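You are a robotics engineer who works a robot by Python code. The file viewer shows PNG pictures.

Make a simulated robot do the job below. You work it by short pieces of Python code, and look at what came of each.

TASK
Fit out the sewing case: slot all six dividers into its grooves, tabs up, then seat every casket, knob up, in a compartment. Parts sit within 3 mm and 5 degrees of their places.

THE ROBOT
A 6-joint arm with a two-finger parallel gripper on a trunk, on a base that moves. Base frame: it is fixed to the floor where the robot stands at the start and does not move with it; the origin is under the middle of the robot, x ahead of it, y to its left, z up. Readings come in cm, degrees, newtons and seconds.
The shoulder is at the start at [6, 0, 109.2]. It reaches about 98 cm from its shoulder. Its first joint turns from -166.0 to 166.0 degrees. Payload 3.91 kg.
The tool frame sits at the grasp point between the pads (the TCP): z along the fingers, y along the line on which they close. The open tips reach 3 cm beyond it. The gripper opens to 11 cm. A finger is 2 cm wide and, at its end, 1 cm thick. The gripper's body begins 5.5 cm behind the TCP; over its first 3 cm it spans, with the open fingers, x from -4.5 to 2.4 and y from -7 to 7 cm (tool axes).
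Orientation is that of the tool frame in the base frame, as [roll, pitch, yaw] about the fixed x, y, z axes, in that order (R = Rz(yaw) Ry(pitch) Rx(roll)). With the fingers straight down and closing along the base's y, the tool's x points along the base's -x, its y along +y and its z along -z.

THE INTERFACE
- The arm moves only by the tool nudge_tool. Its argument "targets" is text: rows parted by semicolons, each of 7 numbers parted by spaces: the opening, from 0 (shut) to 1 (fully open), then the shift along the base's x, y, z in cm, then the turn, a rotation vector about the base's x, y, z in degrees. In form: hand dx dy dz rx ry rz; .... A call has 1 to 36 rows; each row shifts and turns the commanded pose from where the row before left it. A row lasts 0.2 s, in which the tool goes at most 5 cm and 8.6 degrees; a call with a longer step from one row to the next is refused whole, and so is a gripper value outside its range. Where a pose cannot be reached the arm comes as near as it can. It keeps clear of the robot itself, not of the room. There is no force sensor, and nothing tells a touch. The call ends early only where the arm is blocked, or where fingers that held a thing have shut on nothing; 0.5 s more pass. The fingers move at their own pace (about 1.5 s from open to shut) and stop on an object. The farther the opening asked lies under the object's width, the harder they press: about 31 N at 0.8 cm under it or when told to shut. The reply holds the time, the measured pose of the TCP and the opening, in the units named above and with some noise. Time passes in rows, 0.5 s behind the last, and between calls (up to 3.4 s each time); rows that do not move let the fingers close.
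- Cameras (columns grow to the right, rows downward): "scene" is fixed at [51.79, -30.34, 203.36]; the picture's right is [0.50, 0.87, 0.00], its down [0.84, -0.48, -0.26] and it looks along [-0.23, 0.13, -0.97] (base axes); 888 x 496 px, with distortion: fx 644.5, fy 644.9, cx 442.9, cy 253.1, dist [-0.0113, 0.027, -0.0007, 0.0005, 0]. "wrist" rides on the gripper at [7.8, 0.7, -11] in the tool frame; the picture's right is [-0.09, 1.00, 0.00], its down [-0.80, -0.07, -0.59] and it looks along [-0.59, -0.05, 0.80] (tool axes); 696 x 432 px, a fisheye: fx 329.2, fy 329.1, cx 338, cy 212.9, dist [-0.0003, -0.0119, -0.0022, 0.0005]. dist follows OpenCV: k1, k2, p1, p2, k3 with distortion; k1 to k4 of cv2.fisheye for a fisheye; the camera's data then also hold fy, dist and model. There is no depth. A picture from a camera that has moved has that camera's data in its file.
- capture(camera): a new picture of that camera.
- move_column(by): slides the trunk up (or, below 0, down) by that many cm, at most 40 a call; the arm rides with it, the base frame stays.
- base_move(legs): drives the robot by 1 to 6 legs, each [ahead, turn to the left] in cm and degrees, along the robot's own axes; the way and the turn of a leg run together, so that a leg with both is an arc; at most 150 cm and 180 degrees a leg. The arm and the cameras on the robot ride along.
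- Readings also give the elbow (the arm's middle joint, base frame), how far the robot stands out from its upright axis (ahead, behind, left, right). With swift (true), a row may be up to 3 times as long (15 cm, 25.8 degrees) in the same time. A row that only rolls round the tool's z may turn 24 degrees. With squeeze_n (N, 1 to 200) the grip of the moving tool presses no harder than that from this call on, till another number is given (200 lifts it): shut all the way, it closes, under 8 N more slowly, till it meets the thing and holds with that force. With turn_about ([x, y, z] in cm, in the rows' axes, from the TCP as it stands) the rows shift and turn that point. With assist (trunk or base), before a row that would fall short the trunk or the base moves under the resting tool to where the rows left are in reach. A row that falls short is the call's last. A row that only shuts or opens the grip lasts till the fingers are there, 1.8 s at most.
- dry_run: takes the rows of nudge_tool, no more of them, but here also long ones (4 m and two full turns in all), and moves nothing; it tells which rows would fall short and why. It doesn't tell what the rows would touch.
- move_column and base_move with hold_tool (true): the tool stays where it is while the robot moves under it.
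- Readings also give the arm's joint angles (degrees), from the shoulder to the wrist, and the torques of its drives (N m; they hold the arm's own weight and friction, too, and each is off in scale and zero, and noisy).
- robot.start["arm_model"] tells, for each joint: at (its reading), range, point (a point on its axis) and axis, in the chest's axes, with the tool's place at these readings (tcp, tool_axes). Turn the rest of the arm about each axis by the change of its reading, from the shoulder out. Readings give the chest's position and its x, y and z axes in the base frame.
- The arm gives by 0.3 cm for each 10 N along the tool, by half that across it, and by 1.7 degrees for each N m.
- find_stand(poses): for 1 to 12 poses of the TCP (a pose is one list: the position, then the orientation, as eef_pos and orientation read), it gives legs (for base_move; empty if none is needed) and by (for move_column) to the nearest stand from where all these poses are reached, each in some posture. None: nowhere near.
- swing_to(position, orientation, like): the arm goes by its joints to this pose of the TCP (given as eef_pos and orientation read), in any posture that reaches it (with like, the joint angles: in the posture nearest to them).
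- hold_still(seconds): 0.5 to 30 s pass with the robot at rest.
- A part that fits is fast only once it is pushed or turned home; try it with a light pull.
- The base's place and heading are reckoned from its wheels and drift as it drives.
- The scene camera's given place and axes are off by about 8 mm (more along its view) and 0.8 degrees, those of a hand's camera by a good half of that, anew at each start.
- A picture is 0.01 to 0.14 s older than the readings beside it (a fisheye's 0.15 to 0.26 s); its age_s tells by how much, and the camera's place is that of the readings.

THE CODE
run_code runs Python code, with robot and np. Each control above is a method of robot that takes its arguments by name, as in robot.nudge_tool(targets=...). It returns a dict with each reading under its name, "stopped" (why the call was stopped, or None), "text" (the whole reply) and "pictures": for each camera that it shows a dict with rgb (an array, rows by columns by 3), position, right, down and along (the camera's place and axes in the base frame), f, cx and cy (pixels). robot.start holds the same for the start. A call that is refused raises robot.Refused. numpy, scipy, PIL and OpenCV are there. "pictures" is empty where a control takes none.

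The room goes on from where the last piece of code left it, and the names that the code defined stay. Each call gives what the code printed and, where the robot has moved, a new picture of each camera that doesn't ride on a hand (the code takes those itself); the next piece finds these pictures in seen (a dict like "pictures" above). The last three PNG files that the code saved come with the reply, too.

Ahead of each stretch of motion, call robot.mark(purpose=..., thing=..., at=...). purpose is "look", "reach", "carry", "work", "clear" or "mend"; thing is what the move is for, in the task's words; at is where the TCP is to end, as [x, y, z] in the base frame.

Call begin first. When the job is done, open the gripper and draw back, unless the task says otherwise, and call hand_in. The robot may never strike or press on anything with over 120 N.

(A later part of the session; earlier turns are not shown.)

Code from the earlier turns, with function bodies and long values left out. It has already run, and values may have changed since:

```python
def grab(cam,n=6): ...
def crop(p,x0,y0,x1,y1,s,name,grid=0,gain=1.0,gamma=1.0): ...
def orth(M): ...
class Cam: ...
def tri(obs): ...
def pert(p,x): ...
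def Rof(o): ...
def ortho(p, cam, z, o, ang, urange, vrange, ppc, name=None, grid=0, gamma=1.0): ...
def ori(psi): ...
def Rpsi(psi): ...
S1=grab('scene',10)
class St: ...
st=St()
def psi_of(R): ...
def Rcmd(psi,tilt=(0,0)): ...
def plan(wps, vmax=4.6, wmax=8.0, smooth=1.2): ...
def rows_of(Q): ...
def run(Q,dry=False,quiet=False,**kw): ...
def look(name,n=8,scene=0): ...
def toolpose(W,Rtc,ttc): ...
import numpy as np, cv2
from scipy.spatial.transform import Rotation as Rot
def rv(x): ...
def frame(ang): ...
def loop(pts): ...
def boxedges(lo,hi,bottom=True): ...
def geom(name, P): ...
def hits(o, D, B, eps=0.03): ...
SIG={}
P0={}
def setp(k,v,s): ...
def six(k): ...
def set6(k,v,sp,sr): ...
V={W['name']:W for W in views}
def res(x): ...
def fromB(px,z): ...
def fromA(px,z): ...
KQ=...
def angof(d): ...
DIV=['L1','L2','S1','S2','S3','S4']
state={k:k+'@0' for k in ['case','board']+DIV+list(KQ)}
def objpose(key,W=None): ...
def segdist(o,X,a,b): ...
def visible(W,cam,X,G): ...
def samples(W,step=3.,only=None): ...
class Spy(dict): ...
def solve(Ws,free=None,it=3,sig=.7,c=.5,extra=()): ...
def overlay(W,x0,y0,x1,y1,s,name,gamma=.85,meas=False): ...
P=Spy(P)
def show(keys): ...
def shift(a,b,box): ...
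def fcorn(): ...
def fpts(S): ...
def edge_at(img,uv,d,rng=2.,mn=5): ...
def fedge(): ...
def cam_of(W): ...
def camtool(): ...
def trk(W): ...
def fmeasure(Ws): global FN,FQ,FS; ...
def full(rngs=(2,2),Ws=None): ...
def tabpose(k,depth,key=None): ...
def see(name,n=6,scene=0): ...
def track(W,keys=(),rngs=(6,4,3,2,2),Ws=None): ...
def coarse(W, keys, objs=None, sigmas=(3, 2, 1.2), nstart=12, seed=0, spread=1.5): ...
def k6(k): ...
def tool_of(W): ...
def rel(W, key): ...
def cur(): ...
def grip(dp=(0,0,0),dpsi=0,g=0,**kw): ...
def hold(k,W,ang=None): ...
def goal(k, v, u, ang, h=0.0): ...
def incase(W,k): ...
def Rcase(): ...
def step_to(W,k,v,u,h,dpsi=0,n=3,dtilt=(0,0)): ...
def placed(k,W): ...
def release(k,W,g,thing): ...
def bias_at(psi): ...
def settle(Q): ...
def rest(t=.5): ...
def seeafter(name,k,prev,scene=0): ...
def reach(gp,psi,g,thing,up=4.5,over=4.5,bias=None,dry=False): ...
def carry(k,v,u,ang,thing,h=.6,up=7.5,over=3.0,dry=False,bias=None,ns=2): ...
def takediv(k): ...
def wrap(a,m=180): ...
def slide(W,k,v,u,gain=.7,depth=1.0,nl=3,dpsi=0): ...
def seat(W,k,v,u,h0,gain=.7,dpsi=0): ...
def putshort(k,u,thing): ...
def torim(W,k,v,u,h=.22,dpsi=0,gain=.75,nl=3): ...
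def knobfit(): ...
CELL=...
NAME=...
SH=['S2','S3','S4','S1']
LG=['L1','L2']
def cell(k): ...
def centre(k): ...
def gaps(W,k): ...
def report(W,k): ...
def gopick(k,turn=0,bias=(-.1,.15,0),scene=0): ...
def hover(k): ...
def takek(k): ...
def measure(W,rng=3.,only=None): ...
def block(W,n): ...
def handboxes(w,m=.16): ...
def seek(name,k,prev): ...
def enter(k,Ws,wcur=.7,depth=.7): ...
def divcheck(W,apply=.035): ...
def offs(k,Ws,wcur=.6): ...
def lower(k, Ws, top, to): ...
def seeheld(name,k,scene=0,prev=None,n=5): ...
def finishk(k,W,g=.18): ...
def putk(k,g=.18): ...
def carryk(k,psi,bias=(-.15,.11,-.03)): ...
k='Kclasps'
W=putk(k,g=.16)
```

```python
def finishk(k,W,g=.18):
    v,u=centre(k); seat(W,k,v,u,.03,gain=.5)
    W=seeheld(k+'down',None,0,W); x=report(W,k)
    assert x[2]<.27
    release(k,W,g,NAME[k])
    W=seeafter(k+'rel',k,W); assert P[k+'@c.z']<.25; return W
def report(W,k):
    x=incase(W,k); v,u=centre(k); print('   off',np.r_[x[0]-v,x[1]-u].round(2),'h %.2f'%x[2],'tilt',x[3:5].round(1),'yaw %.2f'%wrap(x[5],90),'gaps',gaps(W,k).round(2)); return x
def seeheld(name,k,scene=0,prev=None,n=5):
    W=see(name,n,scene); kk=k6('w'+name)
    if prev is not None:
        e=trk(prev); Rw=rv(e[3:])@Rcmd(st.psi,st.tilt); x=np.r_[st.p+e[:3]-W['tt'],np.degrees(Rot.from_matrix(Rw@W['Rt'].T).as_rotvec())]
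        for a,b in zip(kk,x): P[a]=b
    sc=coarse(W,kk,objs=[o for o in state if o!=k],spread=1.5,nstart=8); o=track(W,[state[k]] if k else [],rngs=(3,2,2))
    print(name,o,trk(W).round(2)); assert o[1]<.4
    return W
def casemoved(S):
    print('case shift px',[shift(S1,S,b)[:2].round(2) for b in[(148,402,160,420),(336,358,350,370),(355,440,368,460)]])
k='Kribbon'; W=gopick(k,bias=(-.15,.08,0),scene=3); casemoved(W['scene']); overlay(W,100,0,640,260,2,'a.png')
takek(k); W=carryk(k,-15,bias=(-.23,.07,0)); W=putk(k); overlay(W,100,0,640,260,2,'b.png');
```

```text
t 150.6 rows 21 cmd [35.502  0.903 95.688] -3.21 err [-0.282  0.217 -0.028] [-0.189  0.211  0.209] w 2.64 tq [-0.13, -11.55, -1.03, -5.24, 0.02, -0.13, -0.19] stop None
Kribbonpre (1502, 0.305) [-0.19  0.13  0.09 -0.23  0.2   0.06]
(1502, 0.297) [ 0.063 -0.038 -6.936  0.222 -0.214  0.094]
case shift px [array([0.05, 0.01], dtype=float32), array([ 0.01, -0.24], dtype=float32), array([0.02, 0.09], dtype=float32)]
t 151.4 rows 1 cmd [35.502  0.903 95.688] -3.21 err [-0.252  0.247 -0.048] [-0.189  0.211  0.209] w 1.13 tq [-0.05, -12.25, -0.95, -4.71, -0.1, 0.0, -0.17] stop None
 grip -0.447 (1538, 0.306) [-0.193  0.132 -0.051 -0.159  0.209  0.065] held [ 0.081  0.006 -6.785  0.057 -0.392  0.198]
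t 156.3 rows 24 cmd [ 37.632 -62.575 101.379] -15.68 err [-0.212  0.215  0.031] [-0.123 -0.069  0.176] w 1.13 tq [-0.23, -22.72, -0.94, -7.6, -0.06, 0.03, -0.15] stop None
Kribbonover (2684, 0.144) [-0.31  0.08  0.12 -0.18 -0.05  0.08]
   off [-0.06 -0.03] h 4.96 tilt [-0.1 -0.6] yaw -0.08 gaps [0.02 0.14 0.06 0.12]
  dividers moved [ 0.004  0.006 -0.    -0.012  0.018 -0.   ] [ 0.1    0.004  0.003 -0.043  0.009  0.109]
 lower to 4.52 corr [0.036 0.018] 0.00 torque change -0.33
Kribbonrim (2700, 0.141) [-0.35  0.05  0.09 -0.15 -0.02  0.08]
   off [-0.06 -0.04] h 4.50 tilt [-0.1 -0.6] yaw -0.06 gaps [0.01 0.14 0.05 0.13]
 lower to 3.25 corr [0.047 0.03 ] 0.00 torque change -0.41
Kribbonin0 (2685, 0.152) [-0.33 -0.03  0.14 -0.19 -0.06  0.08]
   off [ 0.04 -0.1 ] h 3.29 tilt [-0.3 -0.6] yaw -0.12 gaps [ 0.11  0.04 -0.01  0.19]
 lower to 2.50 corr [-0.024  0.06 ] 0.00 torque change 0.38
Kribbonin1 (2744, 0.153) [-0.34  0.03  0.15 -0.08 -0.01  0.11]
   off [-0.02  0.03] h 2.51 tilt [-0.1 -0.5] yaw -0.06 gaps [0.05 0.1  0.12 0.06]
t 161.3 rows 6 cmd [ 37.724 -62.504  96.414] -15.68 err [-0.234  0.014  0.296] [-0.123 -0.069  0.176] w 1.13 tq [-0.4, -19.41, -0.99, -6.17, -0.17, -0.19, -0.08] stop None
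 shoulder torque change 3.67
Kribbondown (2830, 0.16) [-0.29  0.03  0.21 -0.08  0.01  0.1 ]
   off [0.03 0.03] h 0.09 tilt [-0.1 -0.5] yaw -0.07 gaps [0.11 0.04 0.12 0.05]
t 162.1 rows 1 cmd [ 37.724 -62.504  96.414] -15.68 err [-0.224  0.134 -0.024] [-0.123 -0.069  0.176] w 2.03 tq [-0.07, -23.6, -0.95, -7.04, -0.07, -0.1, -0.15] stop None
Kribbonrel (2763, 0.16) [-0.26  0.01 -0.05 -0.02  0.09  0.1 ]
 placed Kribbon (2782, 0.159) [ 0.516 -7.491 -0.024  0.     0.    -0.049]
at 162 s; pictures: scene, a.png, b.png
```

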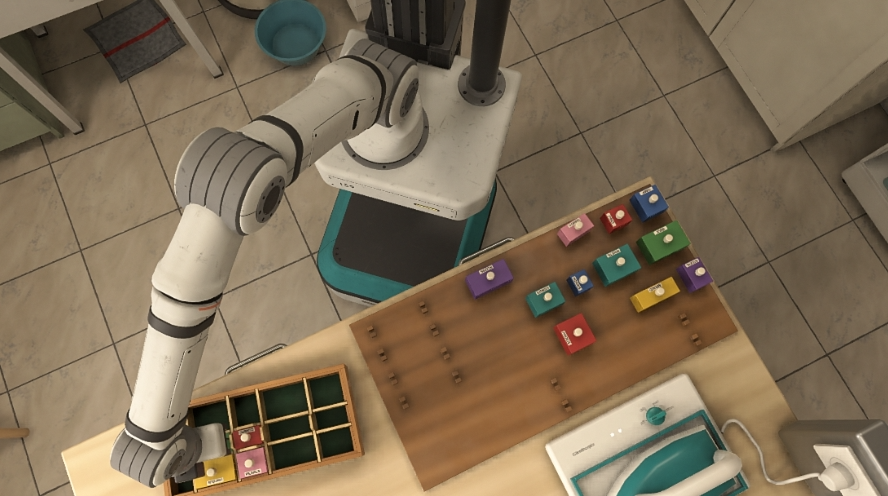

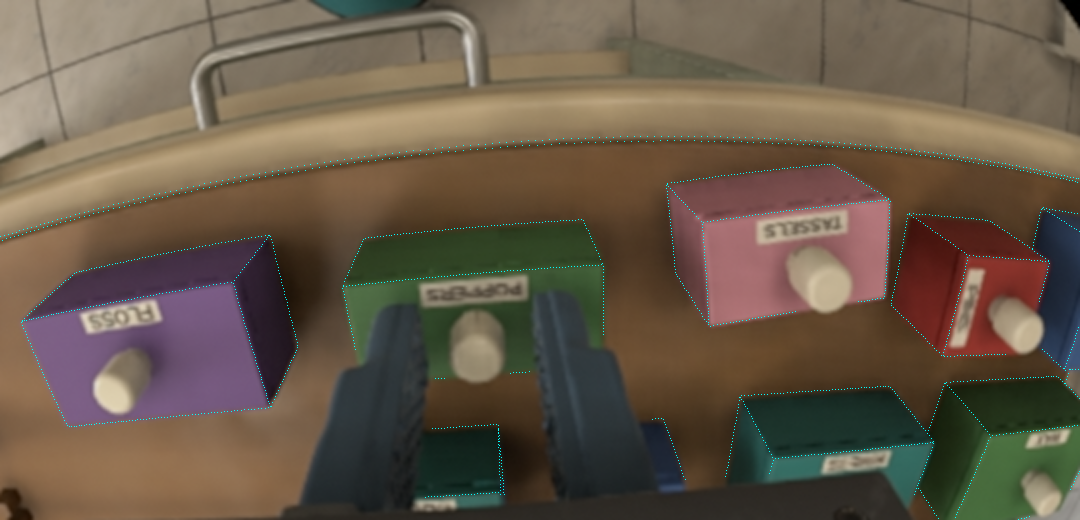

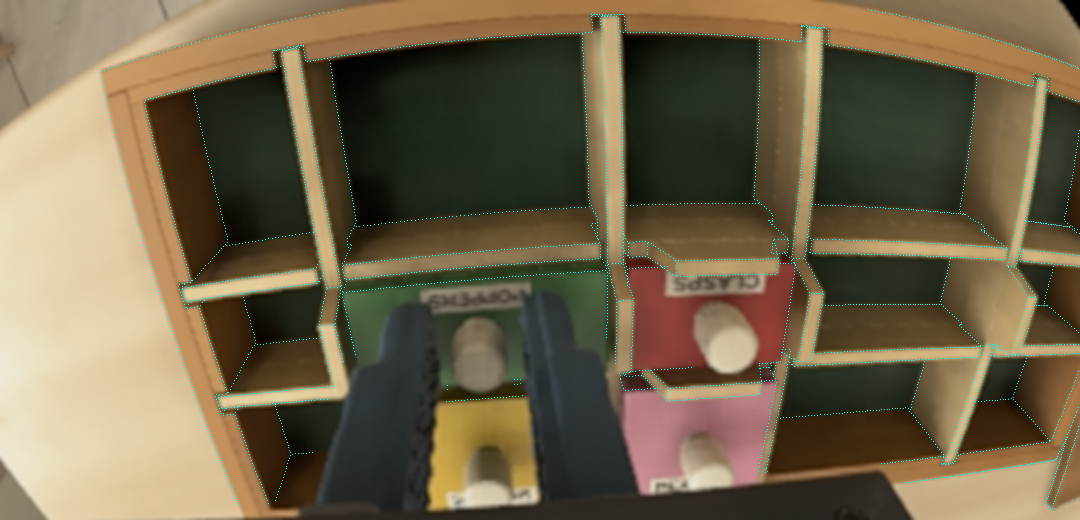

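```python
def takek(k):
    W=V[k+'pre']; x=rel(W,state[k]); assert abs(x[0])<.45 and abs(x[1])<.45 and abs(x[2]+6.86)<.3
    dp=frame(st.psi)@[x[0]*.7,x[1]*.8,0] if abs(x[1])>.08 or abs(x[0])>.25 else np.zeros(3)
    grip(dp,quiet=True); assert 1.0<st.last['width']<1.4
    W=see(k+'grip'); kk=k6('w'+W['name']); sc=coarse(W,kk,objs=[o for o in state if o!=k],nstart=8); track(W,rngs=(3,2))
    key=hold(k,W); setp(key+'.y',.015,.03); W['state']=dict(state); o=track(W,[key],(3,2,2)); print(' grip',st.last['width'],o,trk(W).round(2),'held',six(key).round(2))
    return W
k='Khooks'; W=gopick(k,bias=(-.17,.09,0)); takek(k); W=carryk(k,-105,bias=(-.27,.0,.05)); overlay(W,100,0,640,260,2.4,'a.png')
W=putk(k); overlay(W,100,0,640,260,2,'b.png');
```

```text
t 166.8 rows 23 cmd [43.334  4.957 95.688] -3.35 err [-0.294  0.143  0.182] [-0.411 -0.177  0.146] w 2.33 tq [0.23, -16.11, -0.97, -5.6, 0.0, -0.11, -0.2] stop None
Khookspre (1708, 0.28) [-0.23  0.17  0.25 -0.5   0.04  0.18]
(1709, 0.279) [ 0.083 -0.052 -7.086  0.494 -0.011  0.182]
 grip 1.15 (1709, 0.268) [-0.22  0.1   0.13 -0.44  0.    0.17] held [ 0.07  0.01 -6.96  0.46 -0.09  0.2 ]
t 172.9 rows 26 cmd [ 36.285 -67.742 101.506] -105.68 err [-0.185  0.142  0.124] [ 0.193 -0.054  0.281] w 1.15 tq [-0.26, -24.95, -0.97, -7.84, -0.07, 0.01, -0.15] stop None
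Khooksover (855, 0.162) [-0.41  0.01  0.    0.11 -0.06  0.24]
   off [-0.13 -0.01] h 4.79 tilt [0.3 0. ] yaw 0.19 gaps [-0.05  0.21  0.08  0.1 ]
  dividers moved [-0.009 -0.003 -0.009 -0.001  0.     0.   ] [ 0.018  0.     0.    -0.032  0.001  0.   ]
 lower to 4.52 corr [0.086 0.007] 0.00 torque change 0.87
Khooksrim (840, 0.176) [-0.41  0.1   0.03  0.14 -0.04  0.26]
   off [-0.06  0.09] h 4.56 tilt [0.2 0. ] yaw 0.19 gaps [ 0.01  0.14  0.18 -0.01]
 lower to 3.25 corr [ 0.054 -0.057] 0.00 torque change -0.74
Khooksin0 (872, 0.158) [-0.43  0.06  0.22  0.1  -0.04  0.26]
   off [-0.03 -0.02] h 3.44 tilt [ 0.1 -0. ] yaw 0.20 gaps [0.05 0.1  0.07 0.11]
 lower to 2.50 corr [0.016 0.014] 0.00 torque change -0.30
Khooksin1 (900, 0.181) [-0.4   0.08  0.18  0.13 -0.04  0.27]
   off [0.02 0.03] h 2.46 tilt [ 0.2 -0. ] yaw 0.18 gaps [0.1  0.06 0.12 0.06]
t 177.7 rows 6 cmd [ 36.411 -67.83   96.559] -105.68 err [-0.261  0.06   0.191] [-0.    -0.     0.381] w 1.15 tq [-0.04, -23.81, -1.01, -6.99, -0.09, -0.16, -0.16] stop None
 shoulder torque change 1.31
Khooksdown (977, 0.168) [-0.41  0.01  0.29  0.1  -0.08  0.25]
   off [ 0.02 -0.06] h 0.14 tilt [ 0.2 -0.1] yaw 0.16 gaps [0.1  0.05 0.03 0.15]
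t 178.3 rows 1 cmd [ 36.411 -67.83   96.559] -105.68 err [-0.261  0.09   0.121] [-0.    -0.     0.381] w 2.02 tq [-0.02, -24.92, -0.92, -7.69, 0.01, 0.0, -0.16] stop None
Khooksrel (951, 0.167) [-0.39  0.01  0.11  0.06 -0.    0.25]
 placed Khooks (950, 0.163) [  0.487 -13.044   0.118   0.      0.    -89.817]
at 178 s; pictures: scene, a.png, b.png
```

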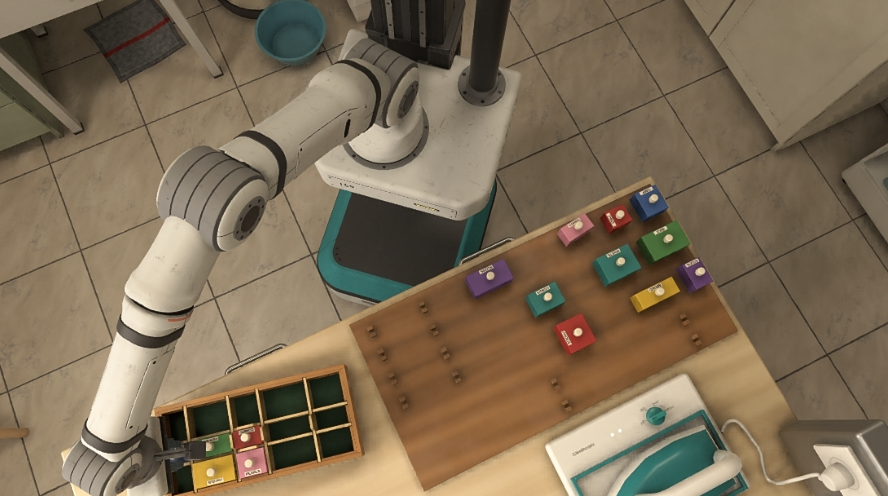

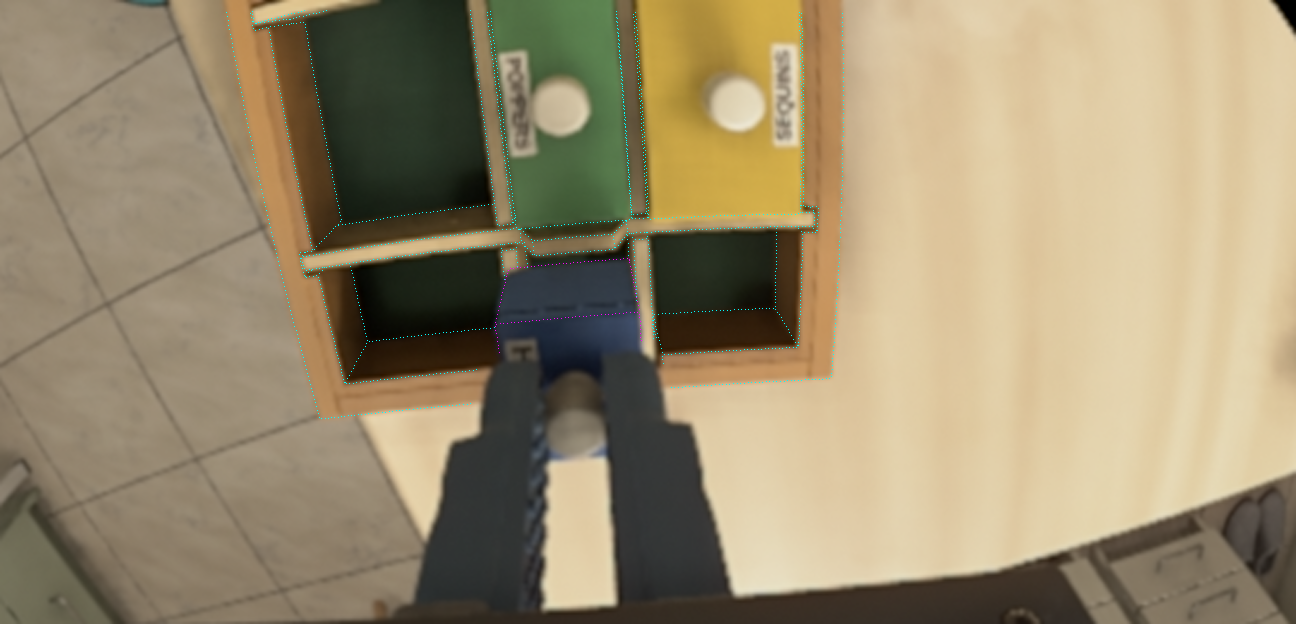

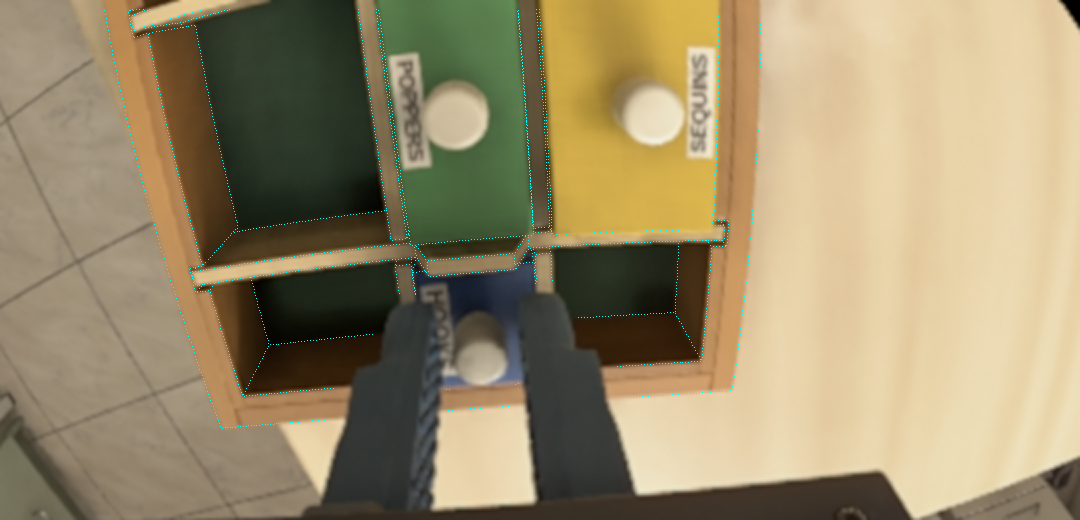

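```python
k='Kpins'; W=gopick(k,-90,bias=(-.25,.08,.08)); takek(k); W=carryk(k,-15,bias=(-.35,.05,.08)); overlay(W,100,0,640,260,2,'a.png')
W=putk(k); overlay(W,100,0,640,260,2,'b.png');
```

```text
t 183.8 rows 27 cmd [36.477 17.095 95.608] -93.24 err [-0.347  0.275  0.162] [ 0.1   -0.005  0.244] w 2.61 tq [0.19, -16.33, -1.1, -5.44, 0.02, -0.15, -0.2] stop None
Kpinspre (1081, 0.239) [-0.3   0.21  0.26 -0.06  0.19  0.12]
(1073, 0.225) [ 0.063  0.094 -7.007  0.018 -0.13  90.785]
 grip 1.14 (1093, 0.236) [-0.34  0.1   0.14 -0.    0.11  0.09] held [-0.08  0.02 -6.9  -0.02 -0.04 90.54]
t 190.8 rows 30 cmd [ 40.295 -68.98  100.097] -16.02 err [-0.455  0.18   0.113] [-0.042  0.22   0.317] w 1.14 tq [0.0, -26.07, -1.0, -7.88, -0.07, -0.05, -0.14] stop None
Kpinsover (1532, 0.142) [-0.51  0.17  0.03 -0.06  0.2   0.21]
   off [-0.17  0.05] h 3.47 tilt [0.2 0.2] yaw -0.15 gaps [-0.06  0.29  0.14  0.03]
  dividers moved [-0.002  0.004  0.006  0.009  0.001 -0.005] [ 0.087  0.005  0.003 -0.007  0.019  0.026]
 lower to 3.20 corr [ 0.128 -0.032] 0.00 torque change -0.31
Kpinsrim (1399, 0.154) [-0.49  0.11  0.05 -0.02  0.22  0.24]
   off [-0.01 -0.03] h 3.23 tilt [0.3 0.3] yaw -0.26 gaps [0.1  0.12 0.05 0.11]
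 lower to 2.50 corr [0.025 0.013] 0.19 torque change -0.37
Kpinsin0 (1507, 0.159) [-0.45  0.14  0.09 -0.06  0.18  0.02]
   off [0.02 0.03] h 2.52 tilt [0.3 0.3] yaw 0.04 gaps [0.14 0.1  0.12 0.06]
t 194.4 rows 6 cmd [ 40.424 -69.049  96.609] -15.83 err [-0.454  0.369  0.151] [-0.042  0.22   0.129] w 1.14 tq [0.08, -25.62, -1.0, -7.0, 0.01, -0.13, -0.17] stop None
 shoulder torque change 1.13
Kpinsdown (1804, 0.173) [-0.48  0.13  0.18 -0.04  0.19 -0.  ]
   off [-0.02  0.  ] h 0.12 tilt [0.3 0.3] yaw 0.02 gaps [0.09 0.14 0.09 0.09]
t 195.4 rows 1 cmd [ 40.424 -69.049  96.609] -15.83 err [-0.444  0.289  0.101] [-0.042  0.22   0.129] w 2.01 tq [0.05, -25.66, -0.94, -7.93, -0.04, -0.03, -0.16] stop None
Kpinsrel (1865, 0.177) [-0.55  0.16  0.07 -0.07  0.12  0.  ]
 placed Kpins (1871, 0.175) [  4.424 -13.022   0.072   0.      0.     90.117]
at 195 s; pictures: scene, a.png, b.png
```

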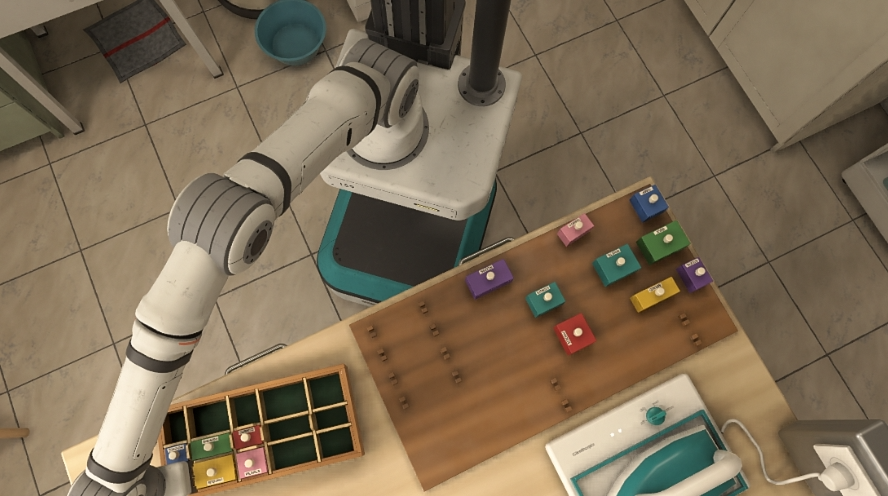

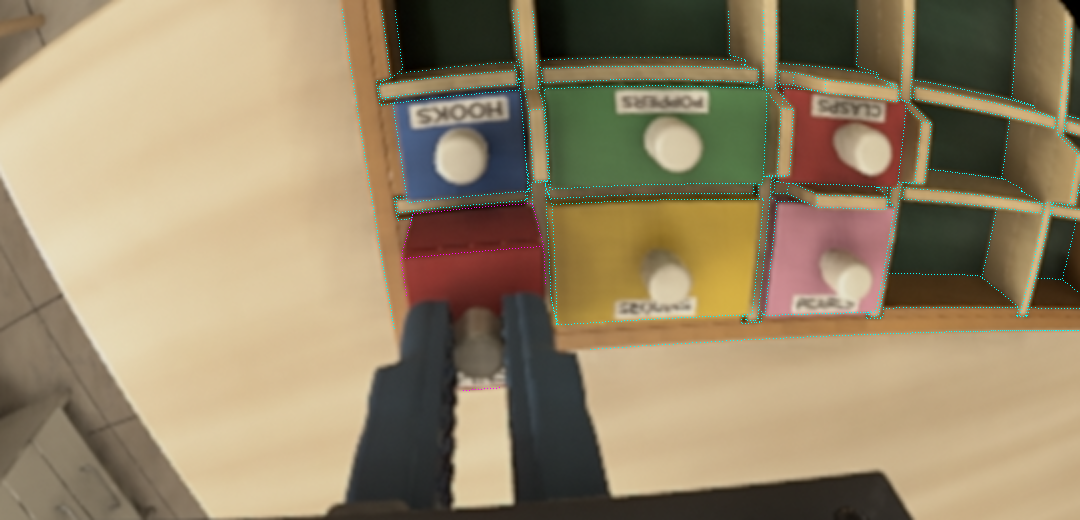

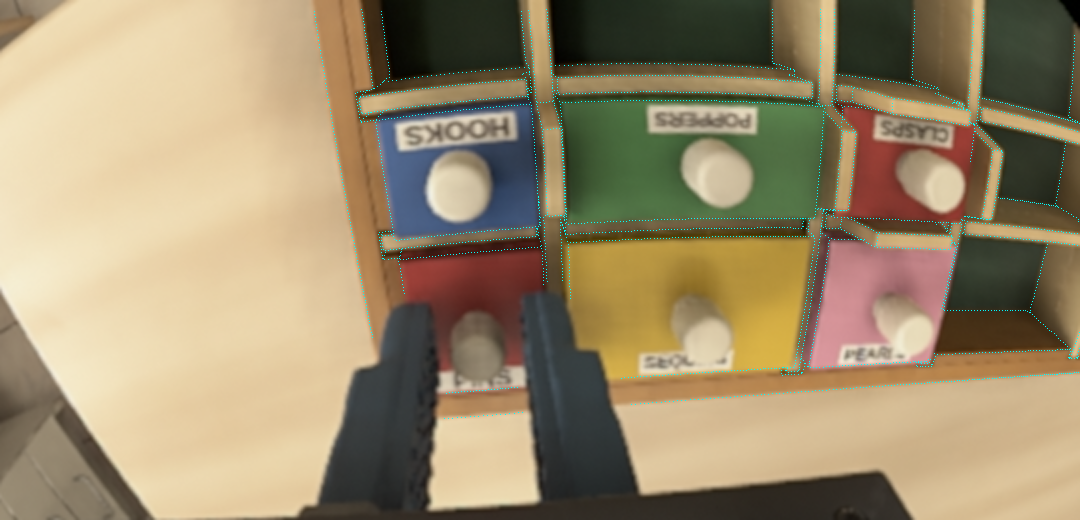

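```python
def lastbias(k): return np.mean([trk(V[k+n])[:3] for n in('over','rim','in0','in1') if k+n in V],0)-[0,0,.04]
st.b=lastbias('Kpins')
def cycle(k,turn=0,psi=-15,g=.18):
    print('=====',k); gopick(k,turn,bias=st.b+[.06,.02,.04]); takek(k); W=carryk(k,psi,bias=st.b); W=putk(k,g); st.b=lastbias(k); return W
W=cycle('Kyellow'); overlay(W,100,0,640,260,2,'a.png')
W=cycle('Kchalk'); overlay(W,100,0,640,260,2,'b.png');
```

```text
===== Kyellow
t 200.9 rows 27 cmd [51.774 15.432 95.628] -3.0 err [-0.634  0.178  0.152] [-0.405 -0.079  0.002] w 2.61 tq [-0.34, -21.7, -0.92, -6.81, -0.02, -0.09, -0.12] stop None
Kyellowpre (1191, 0.306) [-0.43  0.08  0.23 -0.57 -0.   -0.07]
(1192, 0.287) [ 0.004  0.12  -7.016  0.506  0.169 -0.241]
 grip 1.15 (1248, 0.296) [-0.46  0.14  0.12 -0.49 -0.13 -0.1 ] held [ 0.04  0.02 -6.91  0.34  0.08 -0.23]
t 206.9 rows 25 cmd [ 41.273 -50.658 101.482] -15.24 err [-0.473  0.188  0.078] [-0.167  0.149  0.244] w 1.15 tq [-0.19, -20.07, -0.99, -7.0, -0.06, -0.02, -0.15] stop None
Kyellowover (2520, 0.149) [-0.46  0.09  0.06 -0.25  0.27  0.16]
   off [ 0.04 -0.08] h 4.87 tilt [-0.1 -0.2] yaw 0.24 gaps [0.1  0.02 0.03 0.18]
  dividers moved [-0.002  0.005  0.001  0.019 -0.     0.004] [ 0.094  0.014  0.019 -0.001 -0.011  0.021]
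 lower to 4.52 corr [-0.022  0.048] 0.00 torque change 0.14
Kyellowrim (2569, 0.157) [-0.5   0.07  0.1  -0.28  0.21  0.16]
   off [-0.01 -0.07] h 4.56 tilt [-0.  -0.3] yaw 0.25 gaps [0.05 0.07 0.04 0.17]
 lower to 3.25 corr [-0.002  0.054] 0.00 torque change -0.40
Kyellowin0 (2707, 0.169) [-0.42  0.03  0.35 -0.22  0.27  0.15]
   off [ 0.08 -0.02] h 3.49 tilt [-0.  -0.3] yaw 0.24 gaps [ 0.14 -0.02  0.09  0.12]
Traceback (most recent call last):
  File "code59", line 6, in <module>
    W=cycle('Kyellow'); overlay(W,100,0,640,260,2,'a.png')
  File "code59", line 5, in cycle
    print('=====',k); gopick(k,turn,bias=st.b+[.06,.02,.04]); takek(k); W=carryk(k,psi,bias=st.b); W=putk(k,g); st.b=lastbias(k); return W
                                                                                                     ~~~~^^^^^
  File "code54", line 44, in putk
    assert dt<1.5 and abs(W['slip'][3:5]).max()<1.2 and incase(W,k)[2]<to+.2,'caught'
           ^^^^^^^^^^^^^^^^^^^^^^^^^^^^^^^^^^^^^^^^^^^^^^^^^^^^^^^^^^^^^^^^^
AssertionError: caught
at 209 s; pictures: scene
```

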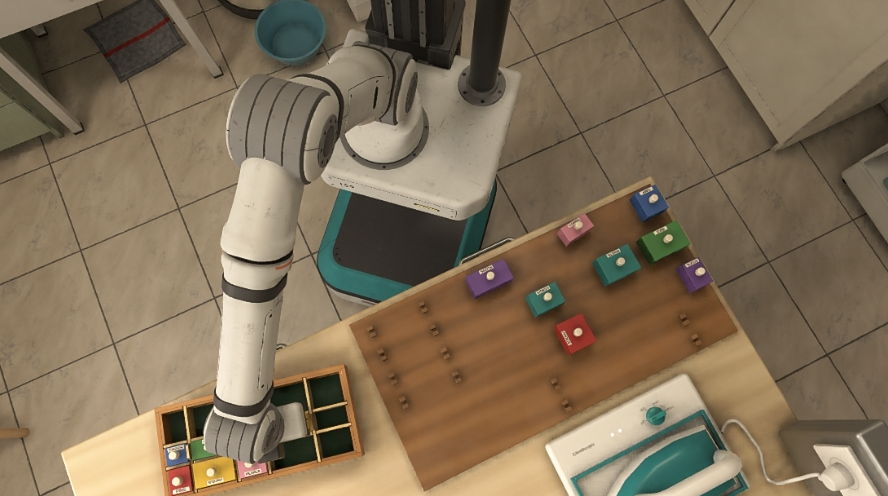

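```python
k='Kyellow'; rest(); W=seek('in0b',k,V[k+'rim']); print(W['slip']); overlay(W,220,60,460,220,4,'a.png');
```

```text
rest t 209.6 [-0.366  0.264  0.192] [-0.12, -20.16, -1.07, -7.02, -0.08, 0.01, -0.18]
Kyellowin0b (2690, 0.16) [-0.36  0.12  0.16 -0.25  0.26  0.16]
   off [0.1  0.08] h 3.30 tilt [-0.  -0.3] yaw 0.25 gaps [ 0.16 -0.04  0.18  0.03]
[-0.003  0.002  0.     0.02   0.219  0.026]
at 210 s; pictures: scene, a.png
```

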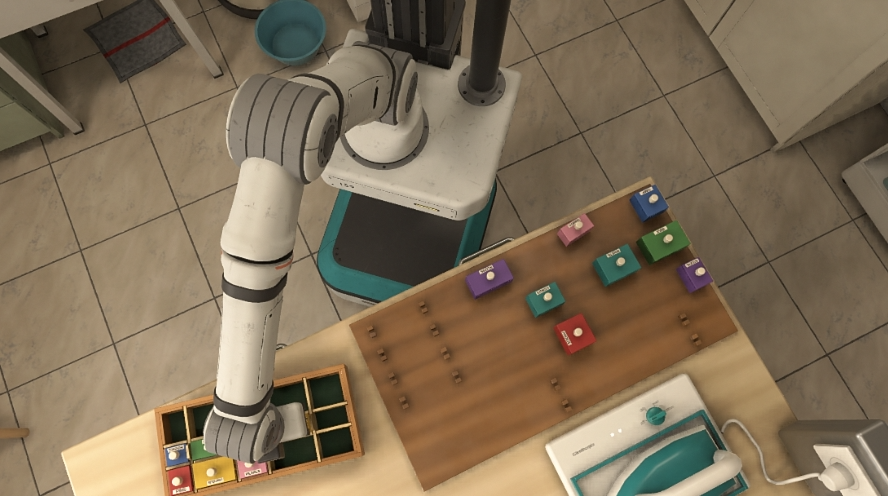

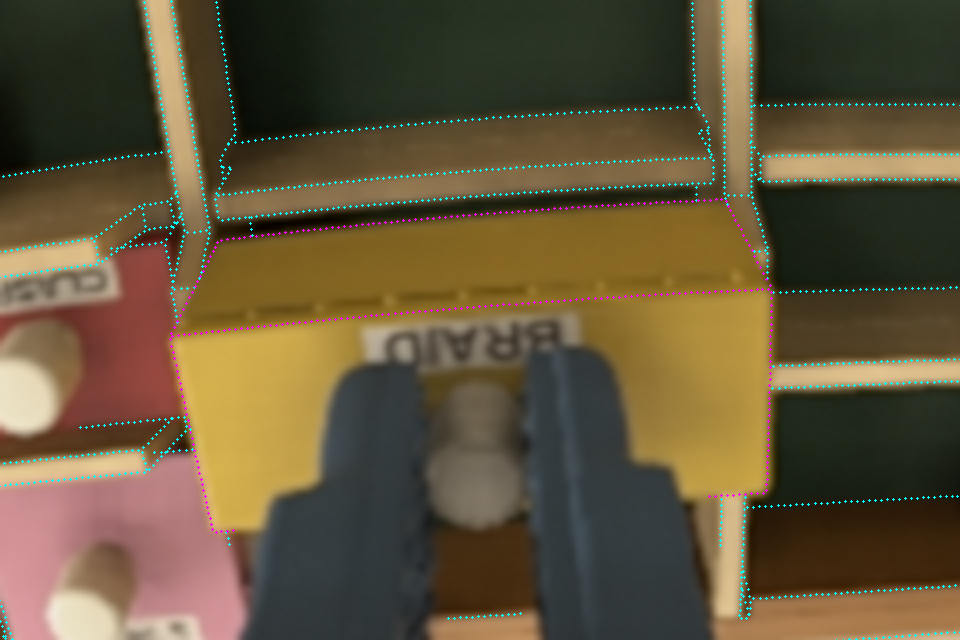

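```python
def lower(k,Ws,top,to):
    x=incase(Ws[-1],k); off=offs(k,Ws,.45); d=Rcase()@[-off[0],-off[1],0]; a=cur(); Q=[]; tq=st.last['joint torques'][1]
    yw=np.mean([wrap(incase(X,k)[5],90)+st.psi-X['cmd'][3] for X in Ws[-2:]]); dpsi=-.7*yw if abs(yw)>.2 else 0
    h=min(incase(X,k)[2]+st.p[2]-X['cmd'][2] for X in Ws[-2:]); h1=min(h,max(to,top+.1))
    for f in (.5,1): q=a.copy(); q[:3]+=(d+[0,0,h1-h])*f; q[3]+=dpsi*f; Q.append(q)
    for f in ((.25,.7,.95,1,1) if to<h1-.01 else (1,1)): q=Q[1].copy(); q[2]+=(to-h1)*f; Q.append(q)
    r=run(np.array(Q),quiet=True); dt=r['joint torques'][1]-tq; print(' lower to %.2f'%to,'corr',-off,'%.2f'%dpsi,'torque change %.2f'%dt); return dt
def putk(k,g=.18):
    Ws=[V[k+'over']]; divcheck(Ws[0]); top=P['Hc']+hover(k); st.Ws=Ws
    if gaps(Ws[0],k).min()<.045:
        lower(k,Ws,top,top+.2); Ws.append(seek('rim',k,Ws[-1]))
        if abs(offs(k,Ws)).max()>.1: lower(k,Ws,top,top+.15); Ws.append(seek('rim2',k,Ws[-1]))
    for i,(tp,to) in enumerate(([(top,P['Hc']+.25)] if hover(k) else [])+[(P['Hc'],P['Hc']-.5)]):
        dt=lower(k,Ws,tp,to); W=seek('in%d'%i,k,Ws[-1]); Ws.append(W)
        assert dt<1.5 and abs(W['slip'][3:5]).max()<1.2 and incase(W,k)[2]<to+.3,'caught'
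    return finishk(k,Ws[-1],g)
k='Kyellow'; Ws=[V[k+n] for n in('over','rim','in0','in0b')]
dt=lower(k,Ws,3,2.5); W=seek('in1',k,Ws[-1]); assert dt<1.5 and abs(W['slip'][3:5]).max()<1.2 and incase(W,k)[2]<2.8
W=finishk(k,W); st.b=lastbias(k); overlay(W,100,0,640,260,2,'a.png')
W=cycle('Kchalk'); overlay(W,100,0,640,260,2,'b.png');
```

```text
lower to 2.50 corr [-0.061 -0.032] -0.17 torque change -0.30
Kyellowin1 (2751, 0.173) [-0.41  0.08  0.19 -0.23  0.27  0.33]
   off [ 0.   -0.01] h 2.53 tilt [-0.  -0.2] yaw 0.23 gaps [0.06 0.06 0.1  0.11]
t 212.6 rows 6 cmd [ 41.208 -50.565  96.512] -15.42 err [-0.278  0.195  0.218] [-0.167  0.149  0.417] w 1.15 tq [0.32, -20.05, -0.99, -6.8, -0.03, 0.01, -0.2] stop None
 shoulder torque change 0.41
Kyellowdown (2918, 0.229) [-0.4   0.16  0.27 -0.3   0.27  0.3 ]
   off [-0.01  0.07] h 0.11 tilt [-0.1 -0.2] yaw 0.21 gaps [0.05 0.07 0.17 0.04]
t 213.4 rows 1 cmd [ 41.208 -50.565  96.512] -15.42 err [-0.258  0.175  0.188] [-0.167  0.149  0.417] w 2.03 tq [-0.17, -19.98, -0.96, -6.63, -0.07, 0.0, -0.14] stop None
Kyellowrel (2875, 0.232) [-0.37  0.1   0.23 -0.27  0.27  0.33]
 placed Kyellow (2896, 0.226) [0.513 4.988 0.012 0.    0.    0.218]
===== Kchalk
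t 217.8 rows 21 cmd [34.802  9.476 95.513] 4.57 err [-0.362  0.404  0.177] [-0.183 -0.216  0.234] w 2.65 tq [-0.48, -13.96, -1.05, -4.85, -0.07, -0.09, -0.11] stop None
Kchalkpre (815, 0.302) [-0.27  0.21  0.13 -0.26 -0.12  0.13]
(814, 0.313) [-0.144 -0.074 -6.796  0.247  0.114  0.208]
 grip 1.15 (824, 0.298) [-0.33  0.25  0.12 -0.22 -0.16  0.13] held [-0.06  0.01 -6.78  0.22  0.03 -0.11]
t 223.1 rows 22 cmd [ 43.217 -43.838 101.237] -15.37 err [-0.417  0.158  0.103] [0.026 0.097 0.368] w 1.15 tq [-0.09, -18.41, -0.95, -6.91, -0.05, 0.05, -0.14] stop None
Kchalkover (2001, 0.215) [-0.3   0.08  0.18  0.02  0.36  0.14]
   off [0.1  0.04] h 4.88 tilt [0.1 0.4] yaw 0.16 gaps [ 0.17 -0.04  0.14  0.05]
  dividers moved [-0.026  0.005  0.001  0.001  0.015  0.005] [ 0.154 -0.011 -0.027 -0.001 -0.001  0.1  ]
 lower to 4.52 corr [-0.062 -0.025] 0.00 torque change 0.36
Kchalkrim (2010, 0.21) [-0.35  0.09  0.19  0.02  0.34  0.13]
   off [-0.01  0.01] h 4.54 tilt [0.1 0.4] yaw 0.15 gaps [0.06 0.07 0.1  0.09]
 lower to 3.25 corr [-0.02  -0.011] 0.00 torque change -0.98
Kchalkin0 (1998, 0.206) [-0.34  0.11  0.15 -0.01  0.3   0.14]
   off [-0.02  0.02] h 3.22 tilt [0.1 0.2] yaw 0.24 gaps [0.05 0.08 0.12 0.07]
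 lower to 2.50 corr [ 0.009 -0.012] -0.16 torque change 0.10
Kchalkin1 (2089, 0.282) [-0.38  0.02  0.19 -0.01  0.34  0.24]
   off [-0.02 -0.09] h 2.54 tilt [0.1 0.3] yaw 0.19 gaps [0.04 0.09 0.   0.19]
t 228.4 rows 6 cmd [ 43.158 -43.824  96.381] -15.53 err [-0.468  0.204  0.359] [0.053 0.193 0.527] w 1.15 tq [-0.22, -18.99, -1.02, -6.52, -0.05, -0.11, -0.14] stop None
 shoulder torque change -0.06
Kchalkdown (2110, 0.31) [-0.38  0.04  0.4   0.01  0.35  0.24]
   off [-0.03 -0.03] h 0.25 tilt [0.1 0.3] yaw 0.20 gaps [0.04 0.09 0.07 0.12]
t 229.3 rows 1 cmd [ 43.158 -43.824  96.381] -15.53 err [-0.448  0.194  0.339] [0.053 0.193 0.527] w 2.02 tq [-0.11, -19.11, -0.99, -6.29, -0.07, -0.02, -0.16] stop None
Kchalkrel (2097, 0.348) [-0.35  0.01  0.28  0.01  0.33  0.27]
 placed Kchalk (2101, 0.327) [ 0.448 11.966  0.215  0.     0.     0.233]
at 229 s; pictures: scene, a.png, b.png
```

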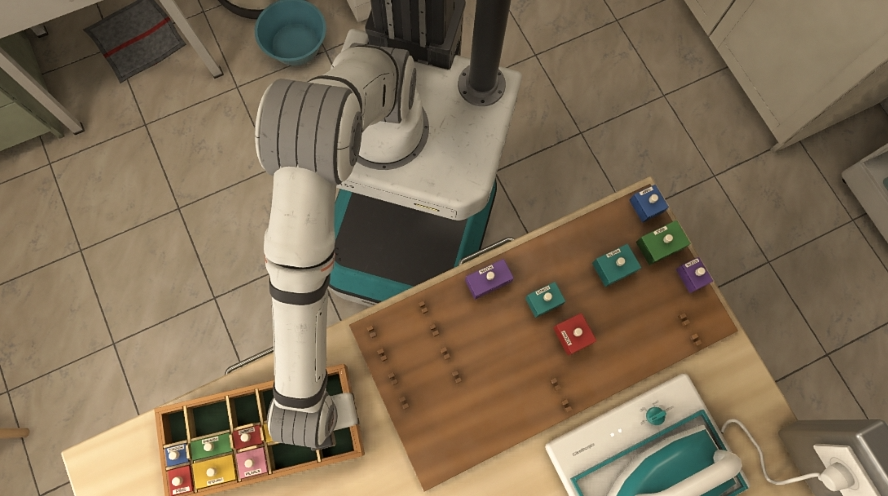

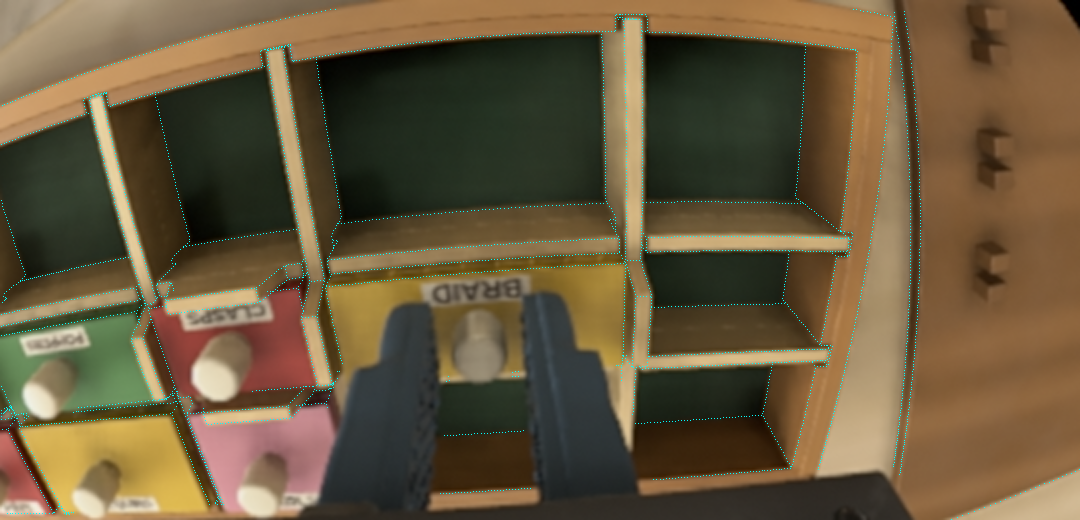

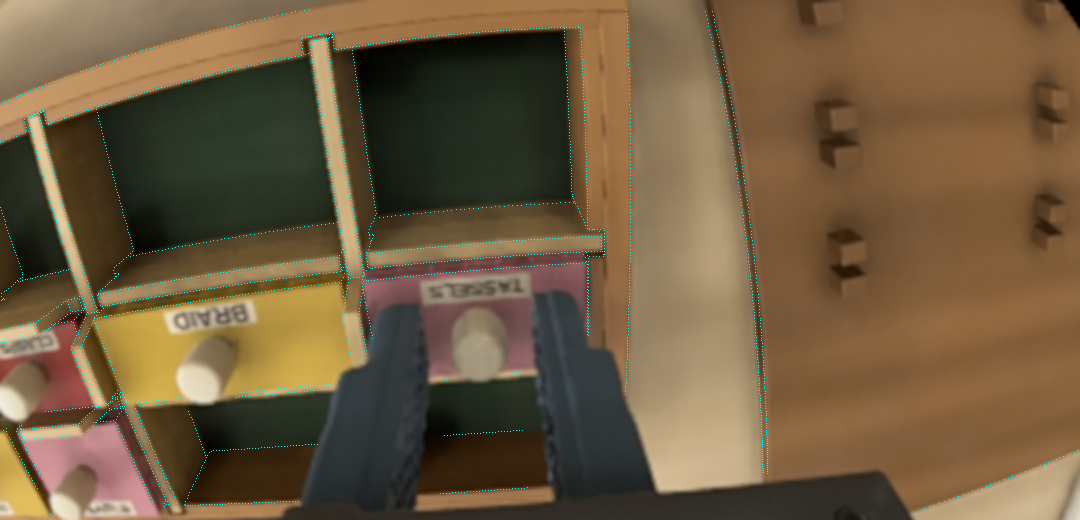

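```python
def refit(Ws,rngs=(3,2.5,2,2)):
    ks=[]
    for n in DIV:
        for c,s_ in (('x',.04),('y',.04),('rz',.15),('ry',.4)): q=n+'@c.'+c; P0[q]=P[q]; SIG[q]=s_; ks.append(q)
    for n in KQ:
        if state[n].endswith('@c'):
            for c,s_ in (('x',.06),('y',.06),('z',.15),('rz',.5)): q=n+'@c.'+c; P0[q]=P[q]; SIG[q]=s_; ks.append(q)
            P0[n+'@c.z']=.05
    ks=set(ks+sum([k6('w'+W['name']) for W in Ws],[]))
    for r_ in rngs:
        for W in Ws: measure(W,r_)
        o=solve(Ws,free=lambda q:q in ks,c=r_/4,it=3)
    print(o)
    for n in DIV: print(n,six(n+'@c').round(2),end=' ')
    print()
    for n in KQ:
        if state[n].endswith('@c'): x=six(n+'@c'); print(n,x[:3].round(2),'%.1f'%wrap(x[5],90),end='; ')
    print()
P['Kchalk@c.z']=.08
refit([V['Kchalkrel'],V['Kchalkdown'],V['Kchalkin1']])
overlay(V['Kchalkrel'],170,60,450,210,4.5,'a.png');
```

```text
(6353, 0.13)
L1 [-1.29 -0.03  0.03  0.    0.29  0.05] L2 [ 2.22 -0.02  0.05  0.    0.24 -0.09] S1 [ -0.     8.99   0.06   0.     0.13 -90.18] S2 [ -0.02 -10.99   0.06   0.     0.16 -90.1 ] S3 [ -0.02  -3.99   0.06   0.     0.13 -90.08] S4 [ -0.04   0.97   0.06   0.     0.24 -90.01] 
Kribbon [ 0.53 -7.49  0.07] -0.0; Kchalk [ 0.45 11.94  0.1 ] 0.3; Kpins [  4.46 -13.02   0.13] 0.1; Kpearls [ 4.49 -1.59  0.07] -0.1; Khooks [  0.49 -13.05   0.1 ] 0.2; Kbeads [ 4.37 -7.53  0.15] -0.1; Kclasps [ 0.44 -1.6   0.04] -0.1; Kyellow [0.51 4.98 0.05] 0.3;
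at 229 s; pictures: a.png
```

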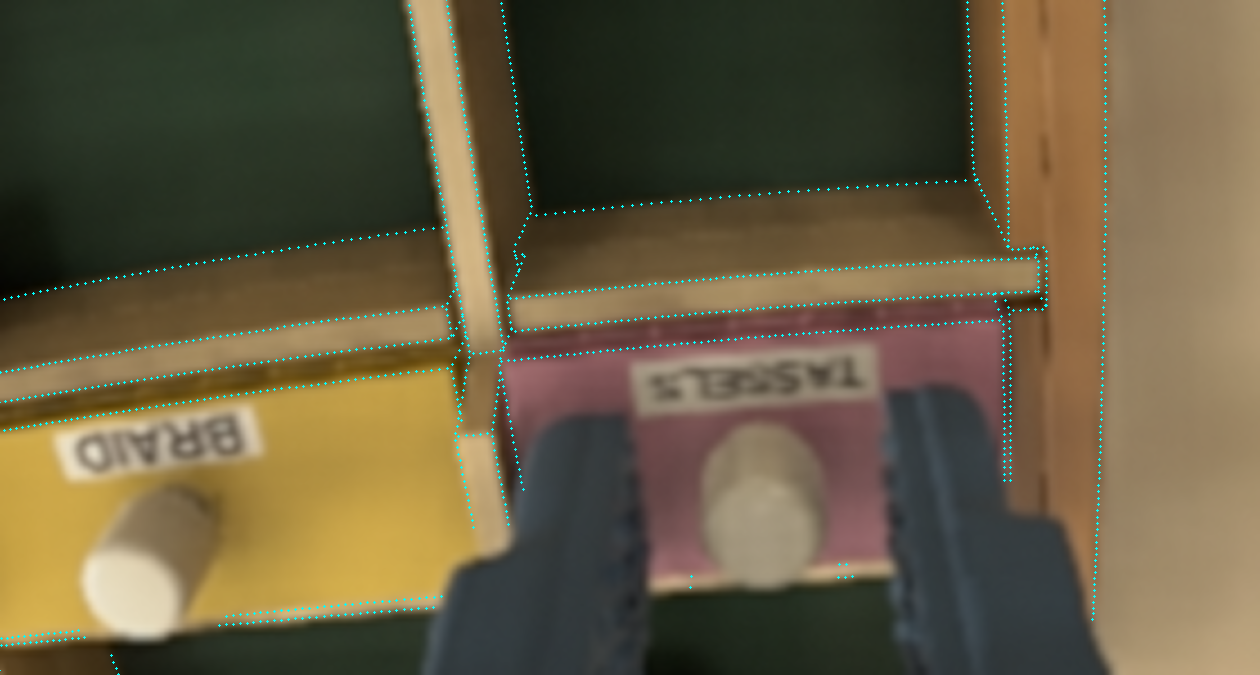

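```python
def finishk(k,W,g=.18):
    v,u=centre(k); seat(W,k,v,u,-.04,gain=.4)
    W=seeheld(k+'down',None,0,W); x=report(W,k)
    assert x[2]<.3
    release(k,W,g,NAME[k]); P[k+'@c.z']=P0[k+'@c.z']=min(x[2],.1); SIG[k+'@c.z']=.15
    W=seeafter(k+'rel',k,W); assert P[k+'@c.z']<.25; return W
divcheck.__defaults__=(.015,)
st.b=np.array([-.39,.1,.13])
W=cycle('Kblue'); overlay(W,100,0,640,260,2,'a.png')
W=cycle('Kpurple'); overlay(W,100,0,640,260,2,'b.png');
```

```text
===== Kblue
t 234.2 rows 23 cmd [36.949 24.028 95.518] -3.44 err [-0.399  0.042  0.162] [-0.183  0.311  0.437] w 2.32 tq [-0.17, -18.21, -1.0, -6.39, -0.03, -0.07, -0.15] stop None
Kbluepre (662, 0.239) [-0.24  0.    0.22 -0.24  0.35  0.21]
(661, 0.211) [-0.069  0.164 -6.87   0.313 -0.349  0.102]
 grip 1.13 (660, 0.198) [-0.36  0.1   0.18 -0.22  0.42  0.31] held [ 0.05  0.02 -6.75  0.1  -0.44  0.24]
t 240.8 rows 28 cmd [ 35.099 -55.667 101.217] -15.72 err [-0.429  0.297  0.203] [-0.262  0.176  0.518] w 1.13 tq [-0.02, -19.71, -0.99, -6.96, -0.01, -0.02, -0.17] stop None
Kblueover (2260, 0.145) [-0.46  0.14  0.21 -0.3   0.11  0.35]
   off [-0.07 -0.02] h 4.94 tilt [-0.3 -0.3] yaw 0.17 gaps [0.   0.14 0.04 0.08]
  dividers moved [ 0.001  0.005 -0.001  0.002  0.001  0.002] [ 0.01   0.006  0.018 -0.021 -0.002 -0.   ]
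 lower to 4.52 corr [0.041 0.013] 0.00 torque change -0.27
Kbluerim (2280, 0.142) [-0.5   0.12  0.26 -0.25  0.13  0.35]
   off [-0.06 -0.03] h 4.59 tilt [-0.2 -0.2] yaw 0.19 gaps [0.01 0.13 0.03 0.09]
 lower to 3.25 corr [0.044 0.015] 0.00 torque change 0.39
Kbluein0 (2299, 0.144) [-0.46  0.14  0.33 -0.26  0.12  0.35]
   off [0.02 0.01] h 3.33 tilt [-0.1 -0.5] yaw -0.01 gaps [0.09 0.06 0.08 0.06]
 lower to 2.50 corr [-0.004  0.001] 0.00 torque change -0.62
Kbluein1 (2289, 0.15) [-0.39  0.17  0.22 -0.25  0.17  0.37]
   off [0.06 0.06] h 2.46 tilt [-0.1 -0.4] yaw 0.04 gaps [0.14 0.02 0.13 0.01]
t 246.0 rows 6 cmd [ 35.156 -55.676  96.249] -15.72 err [-0.156  0.046  0.451] [-0.166  0.15   0.518] w 1.13 tq [-0.33, -18.12, -0.85, -6.1, -0.18, -0.05, -0.09] stop None
 shoulder torque change 2.09
Kbluedown (2276, 0.292) [-0.35  0.08  0.42 -0.16  0.36  0.37]
   off [ 0.08 -0.04] h 0.16 tilt [-0.1 -0.2] yaw 0.04 gaps [ 0.16 -0.    0.03  0.11]
t 246.8 rows 1 cmd [ 35.156 -55.676  96.249] -15.72 err [-0.236  0.256  0.211] [-0.139  0.246  0.519] w 2.03 tq [-0.18, -20.64, -0.93, -6.34, -0.09, -0.13, -0.15] stop None
Kbluerel (2264, 0.271) [-0.31  0.05  0.24 -0.1   0.42  0.37]
 placed Kblue (2246, 0.269) [-3.911 -1.546  0.071  0.     0.    -0.123]
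===== Kpurple
t 252.2 rows 26 cmd [52.242 23.635 95.433] -3.19 err [-0.492  0.275  0.247] [-0.21  -0.189  0.292] w 2.33 tq [0.22, -22.98, -0.87, -7.32, -0.02, 0.02, -0.18] stop None
Kpurplepre (832, 0.275) [-0.44  0.14  0.28 -0.07 -0.17  0.15]
(841, 0.249) [ 0.055  0.024 -6.879  0.026  0.229 -0.098]
 grip 1.11 (831, 0.229) [-0.38  0.17  0.26 -0.04 -0.22  0.15] held [-0.02 -0.   -6.85  0.18  0.24  0.15]
t 259.6 rows 31 cmd [ 32.177 -66.766  99.905] -15.62 err [-0.217  0.186  0.185] [0.08  0.289 0.125] w 1.11 tq [-0.24, -23.54, -1.01, -7.83, -0.08, 0.03, -0.14] stop None
Kpurpleover (1768, 0.229) [-0.35  0.19  0.1   0.11  0.17  0.17]
   off [0.07 0.09] h 3.39 tilt [0.1 0.3] yaw -0.06 gaps [0.15 0.02 0.18 0.01]
  dividers moved [ 0.049 -0.007  0.003 -0.016 -0.014 -0.005] [ 0.011 -0.036  0.005  0.007  0.017  0.006]
  -> taken over
 lower to 3.20 corr [-0.028 -0.044] 0.00 torque change 0.08
Kpurplerim (1779, 0.171) [-0.42  0.13  0.17  0.13  0.17  0.18]
   off [-0.05 -0.03] h 3.28 tilt [-0.1  0.4] yaw -0.25 gaps [0.05 0.15 0.06 0.12]
 lower to 2.50 corr [ 0.019 -0.005] 0.18 torque change 0.46
Kpurplein0 (1775, 0.171) [-0.37  0.15  0.21  0.08  0.17 -0.01]
   off [0.01 0.  ] h 2.61 tilt [-0.1  0.3] yaw -0.13 gaps [0.12 0.1  0.1  0.1 ]
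t 263.4 rows 6 cmd [ 32.152 -66.81   96.333] -15.44 err [-0.252  0.23   0.237] [ 0.053  0.193 -0.057] w 1.11 tq [-0.24, -23.36, -1.0, -6.71, -0.18, -0.05, -0.11] stop None
 shoulder torque change -0.36
Kpurpledown (1712, 0.158) [-0.34  0.22  0.36  0.13  0.25  0.  ]
   off [0.   0.07] h 0.11 tilt [-0.   0.4] yaw -0.11 gaps [0.11 0.1  0.17 0.02]
t 264.0 rows 1 cmd [ 32.152 -66.81   96.333] -15.44 err [-0.232  0.23   0.197] [-0.043  0.219 -0.057] w 2.02 tq [-0.13, -22.93, -1.07, -7.44, -0.08, 0.06, -0.17] stop None
Kpurplerel (1677, 0.16) [-0.31  0.2   0.23  0.02  0.2  -0.01]
 placed Kpurple (1701, 0.16) [ -3.97  -12.929   0.107   0.      0.     -0.036]
at 264 s; pictures: scene, a.png, b.png
```

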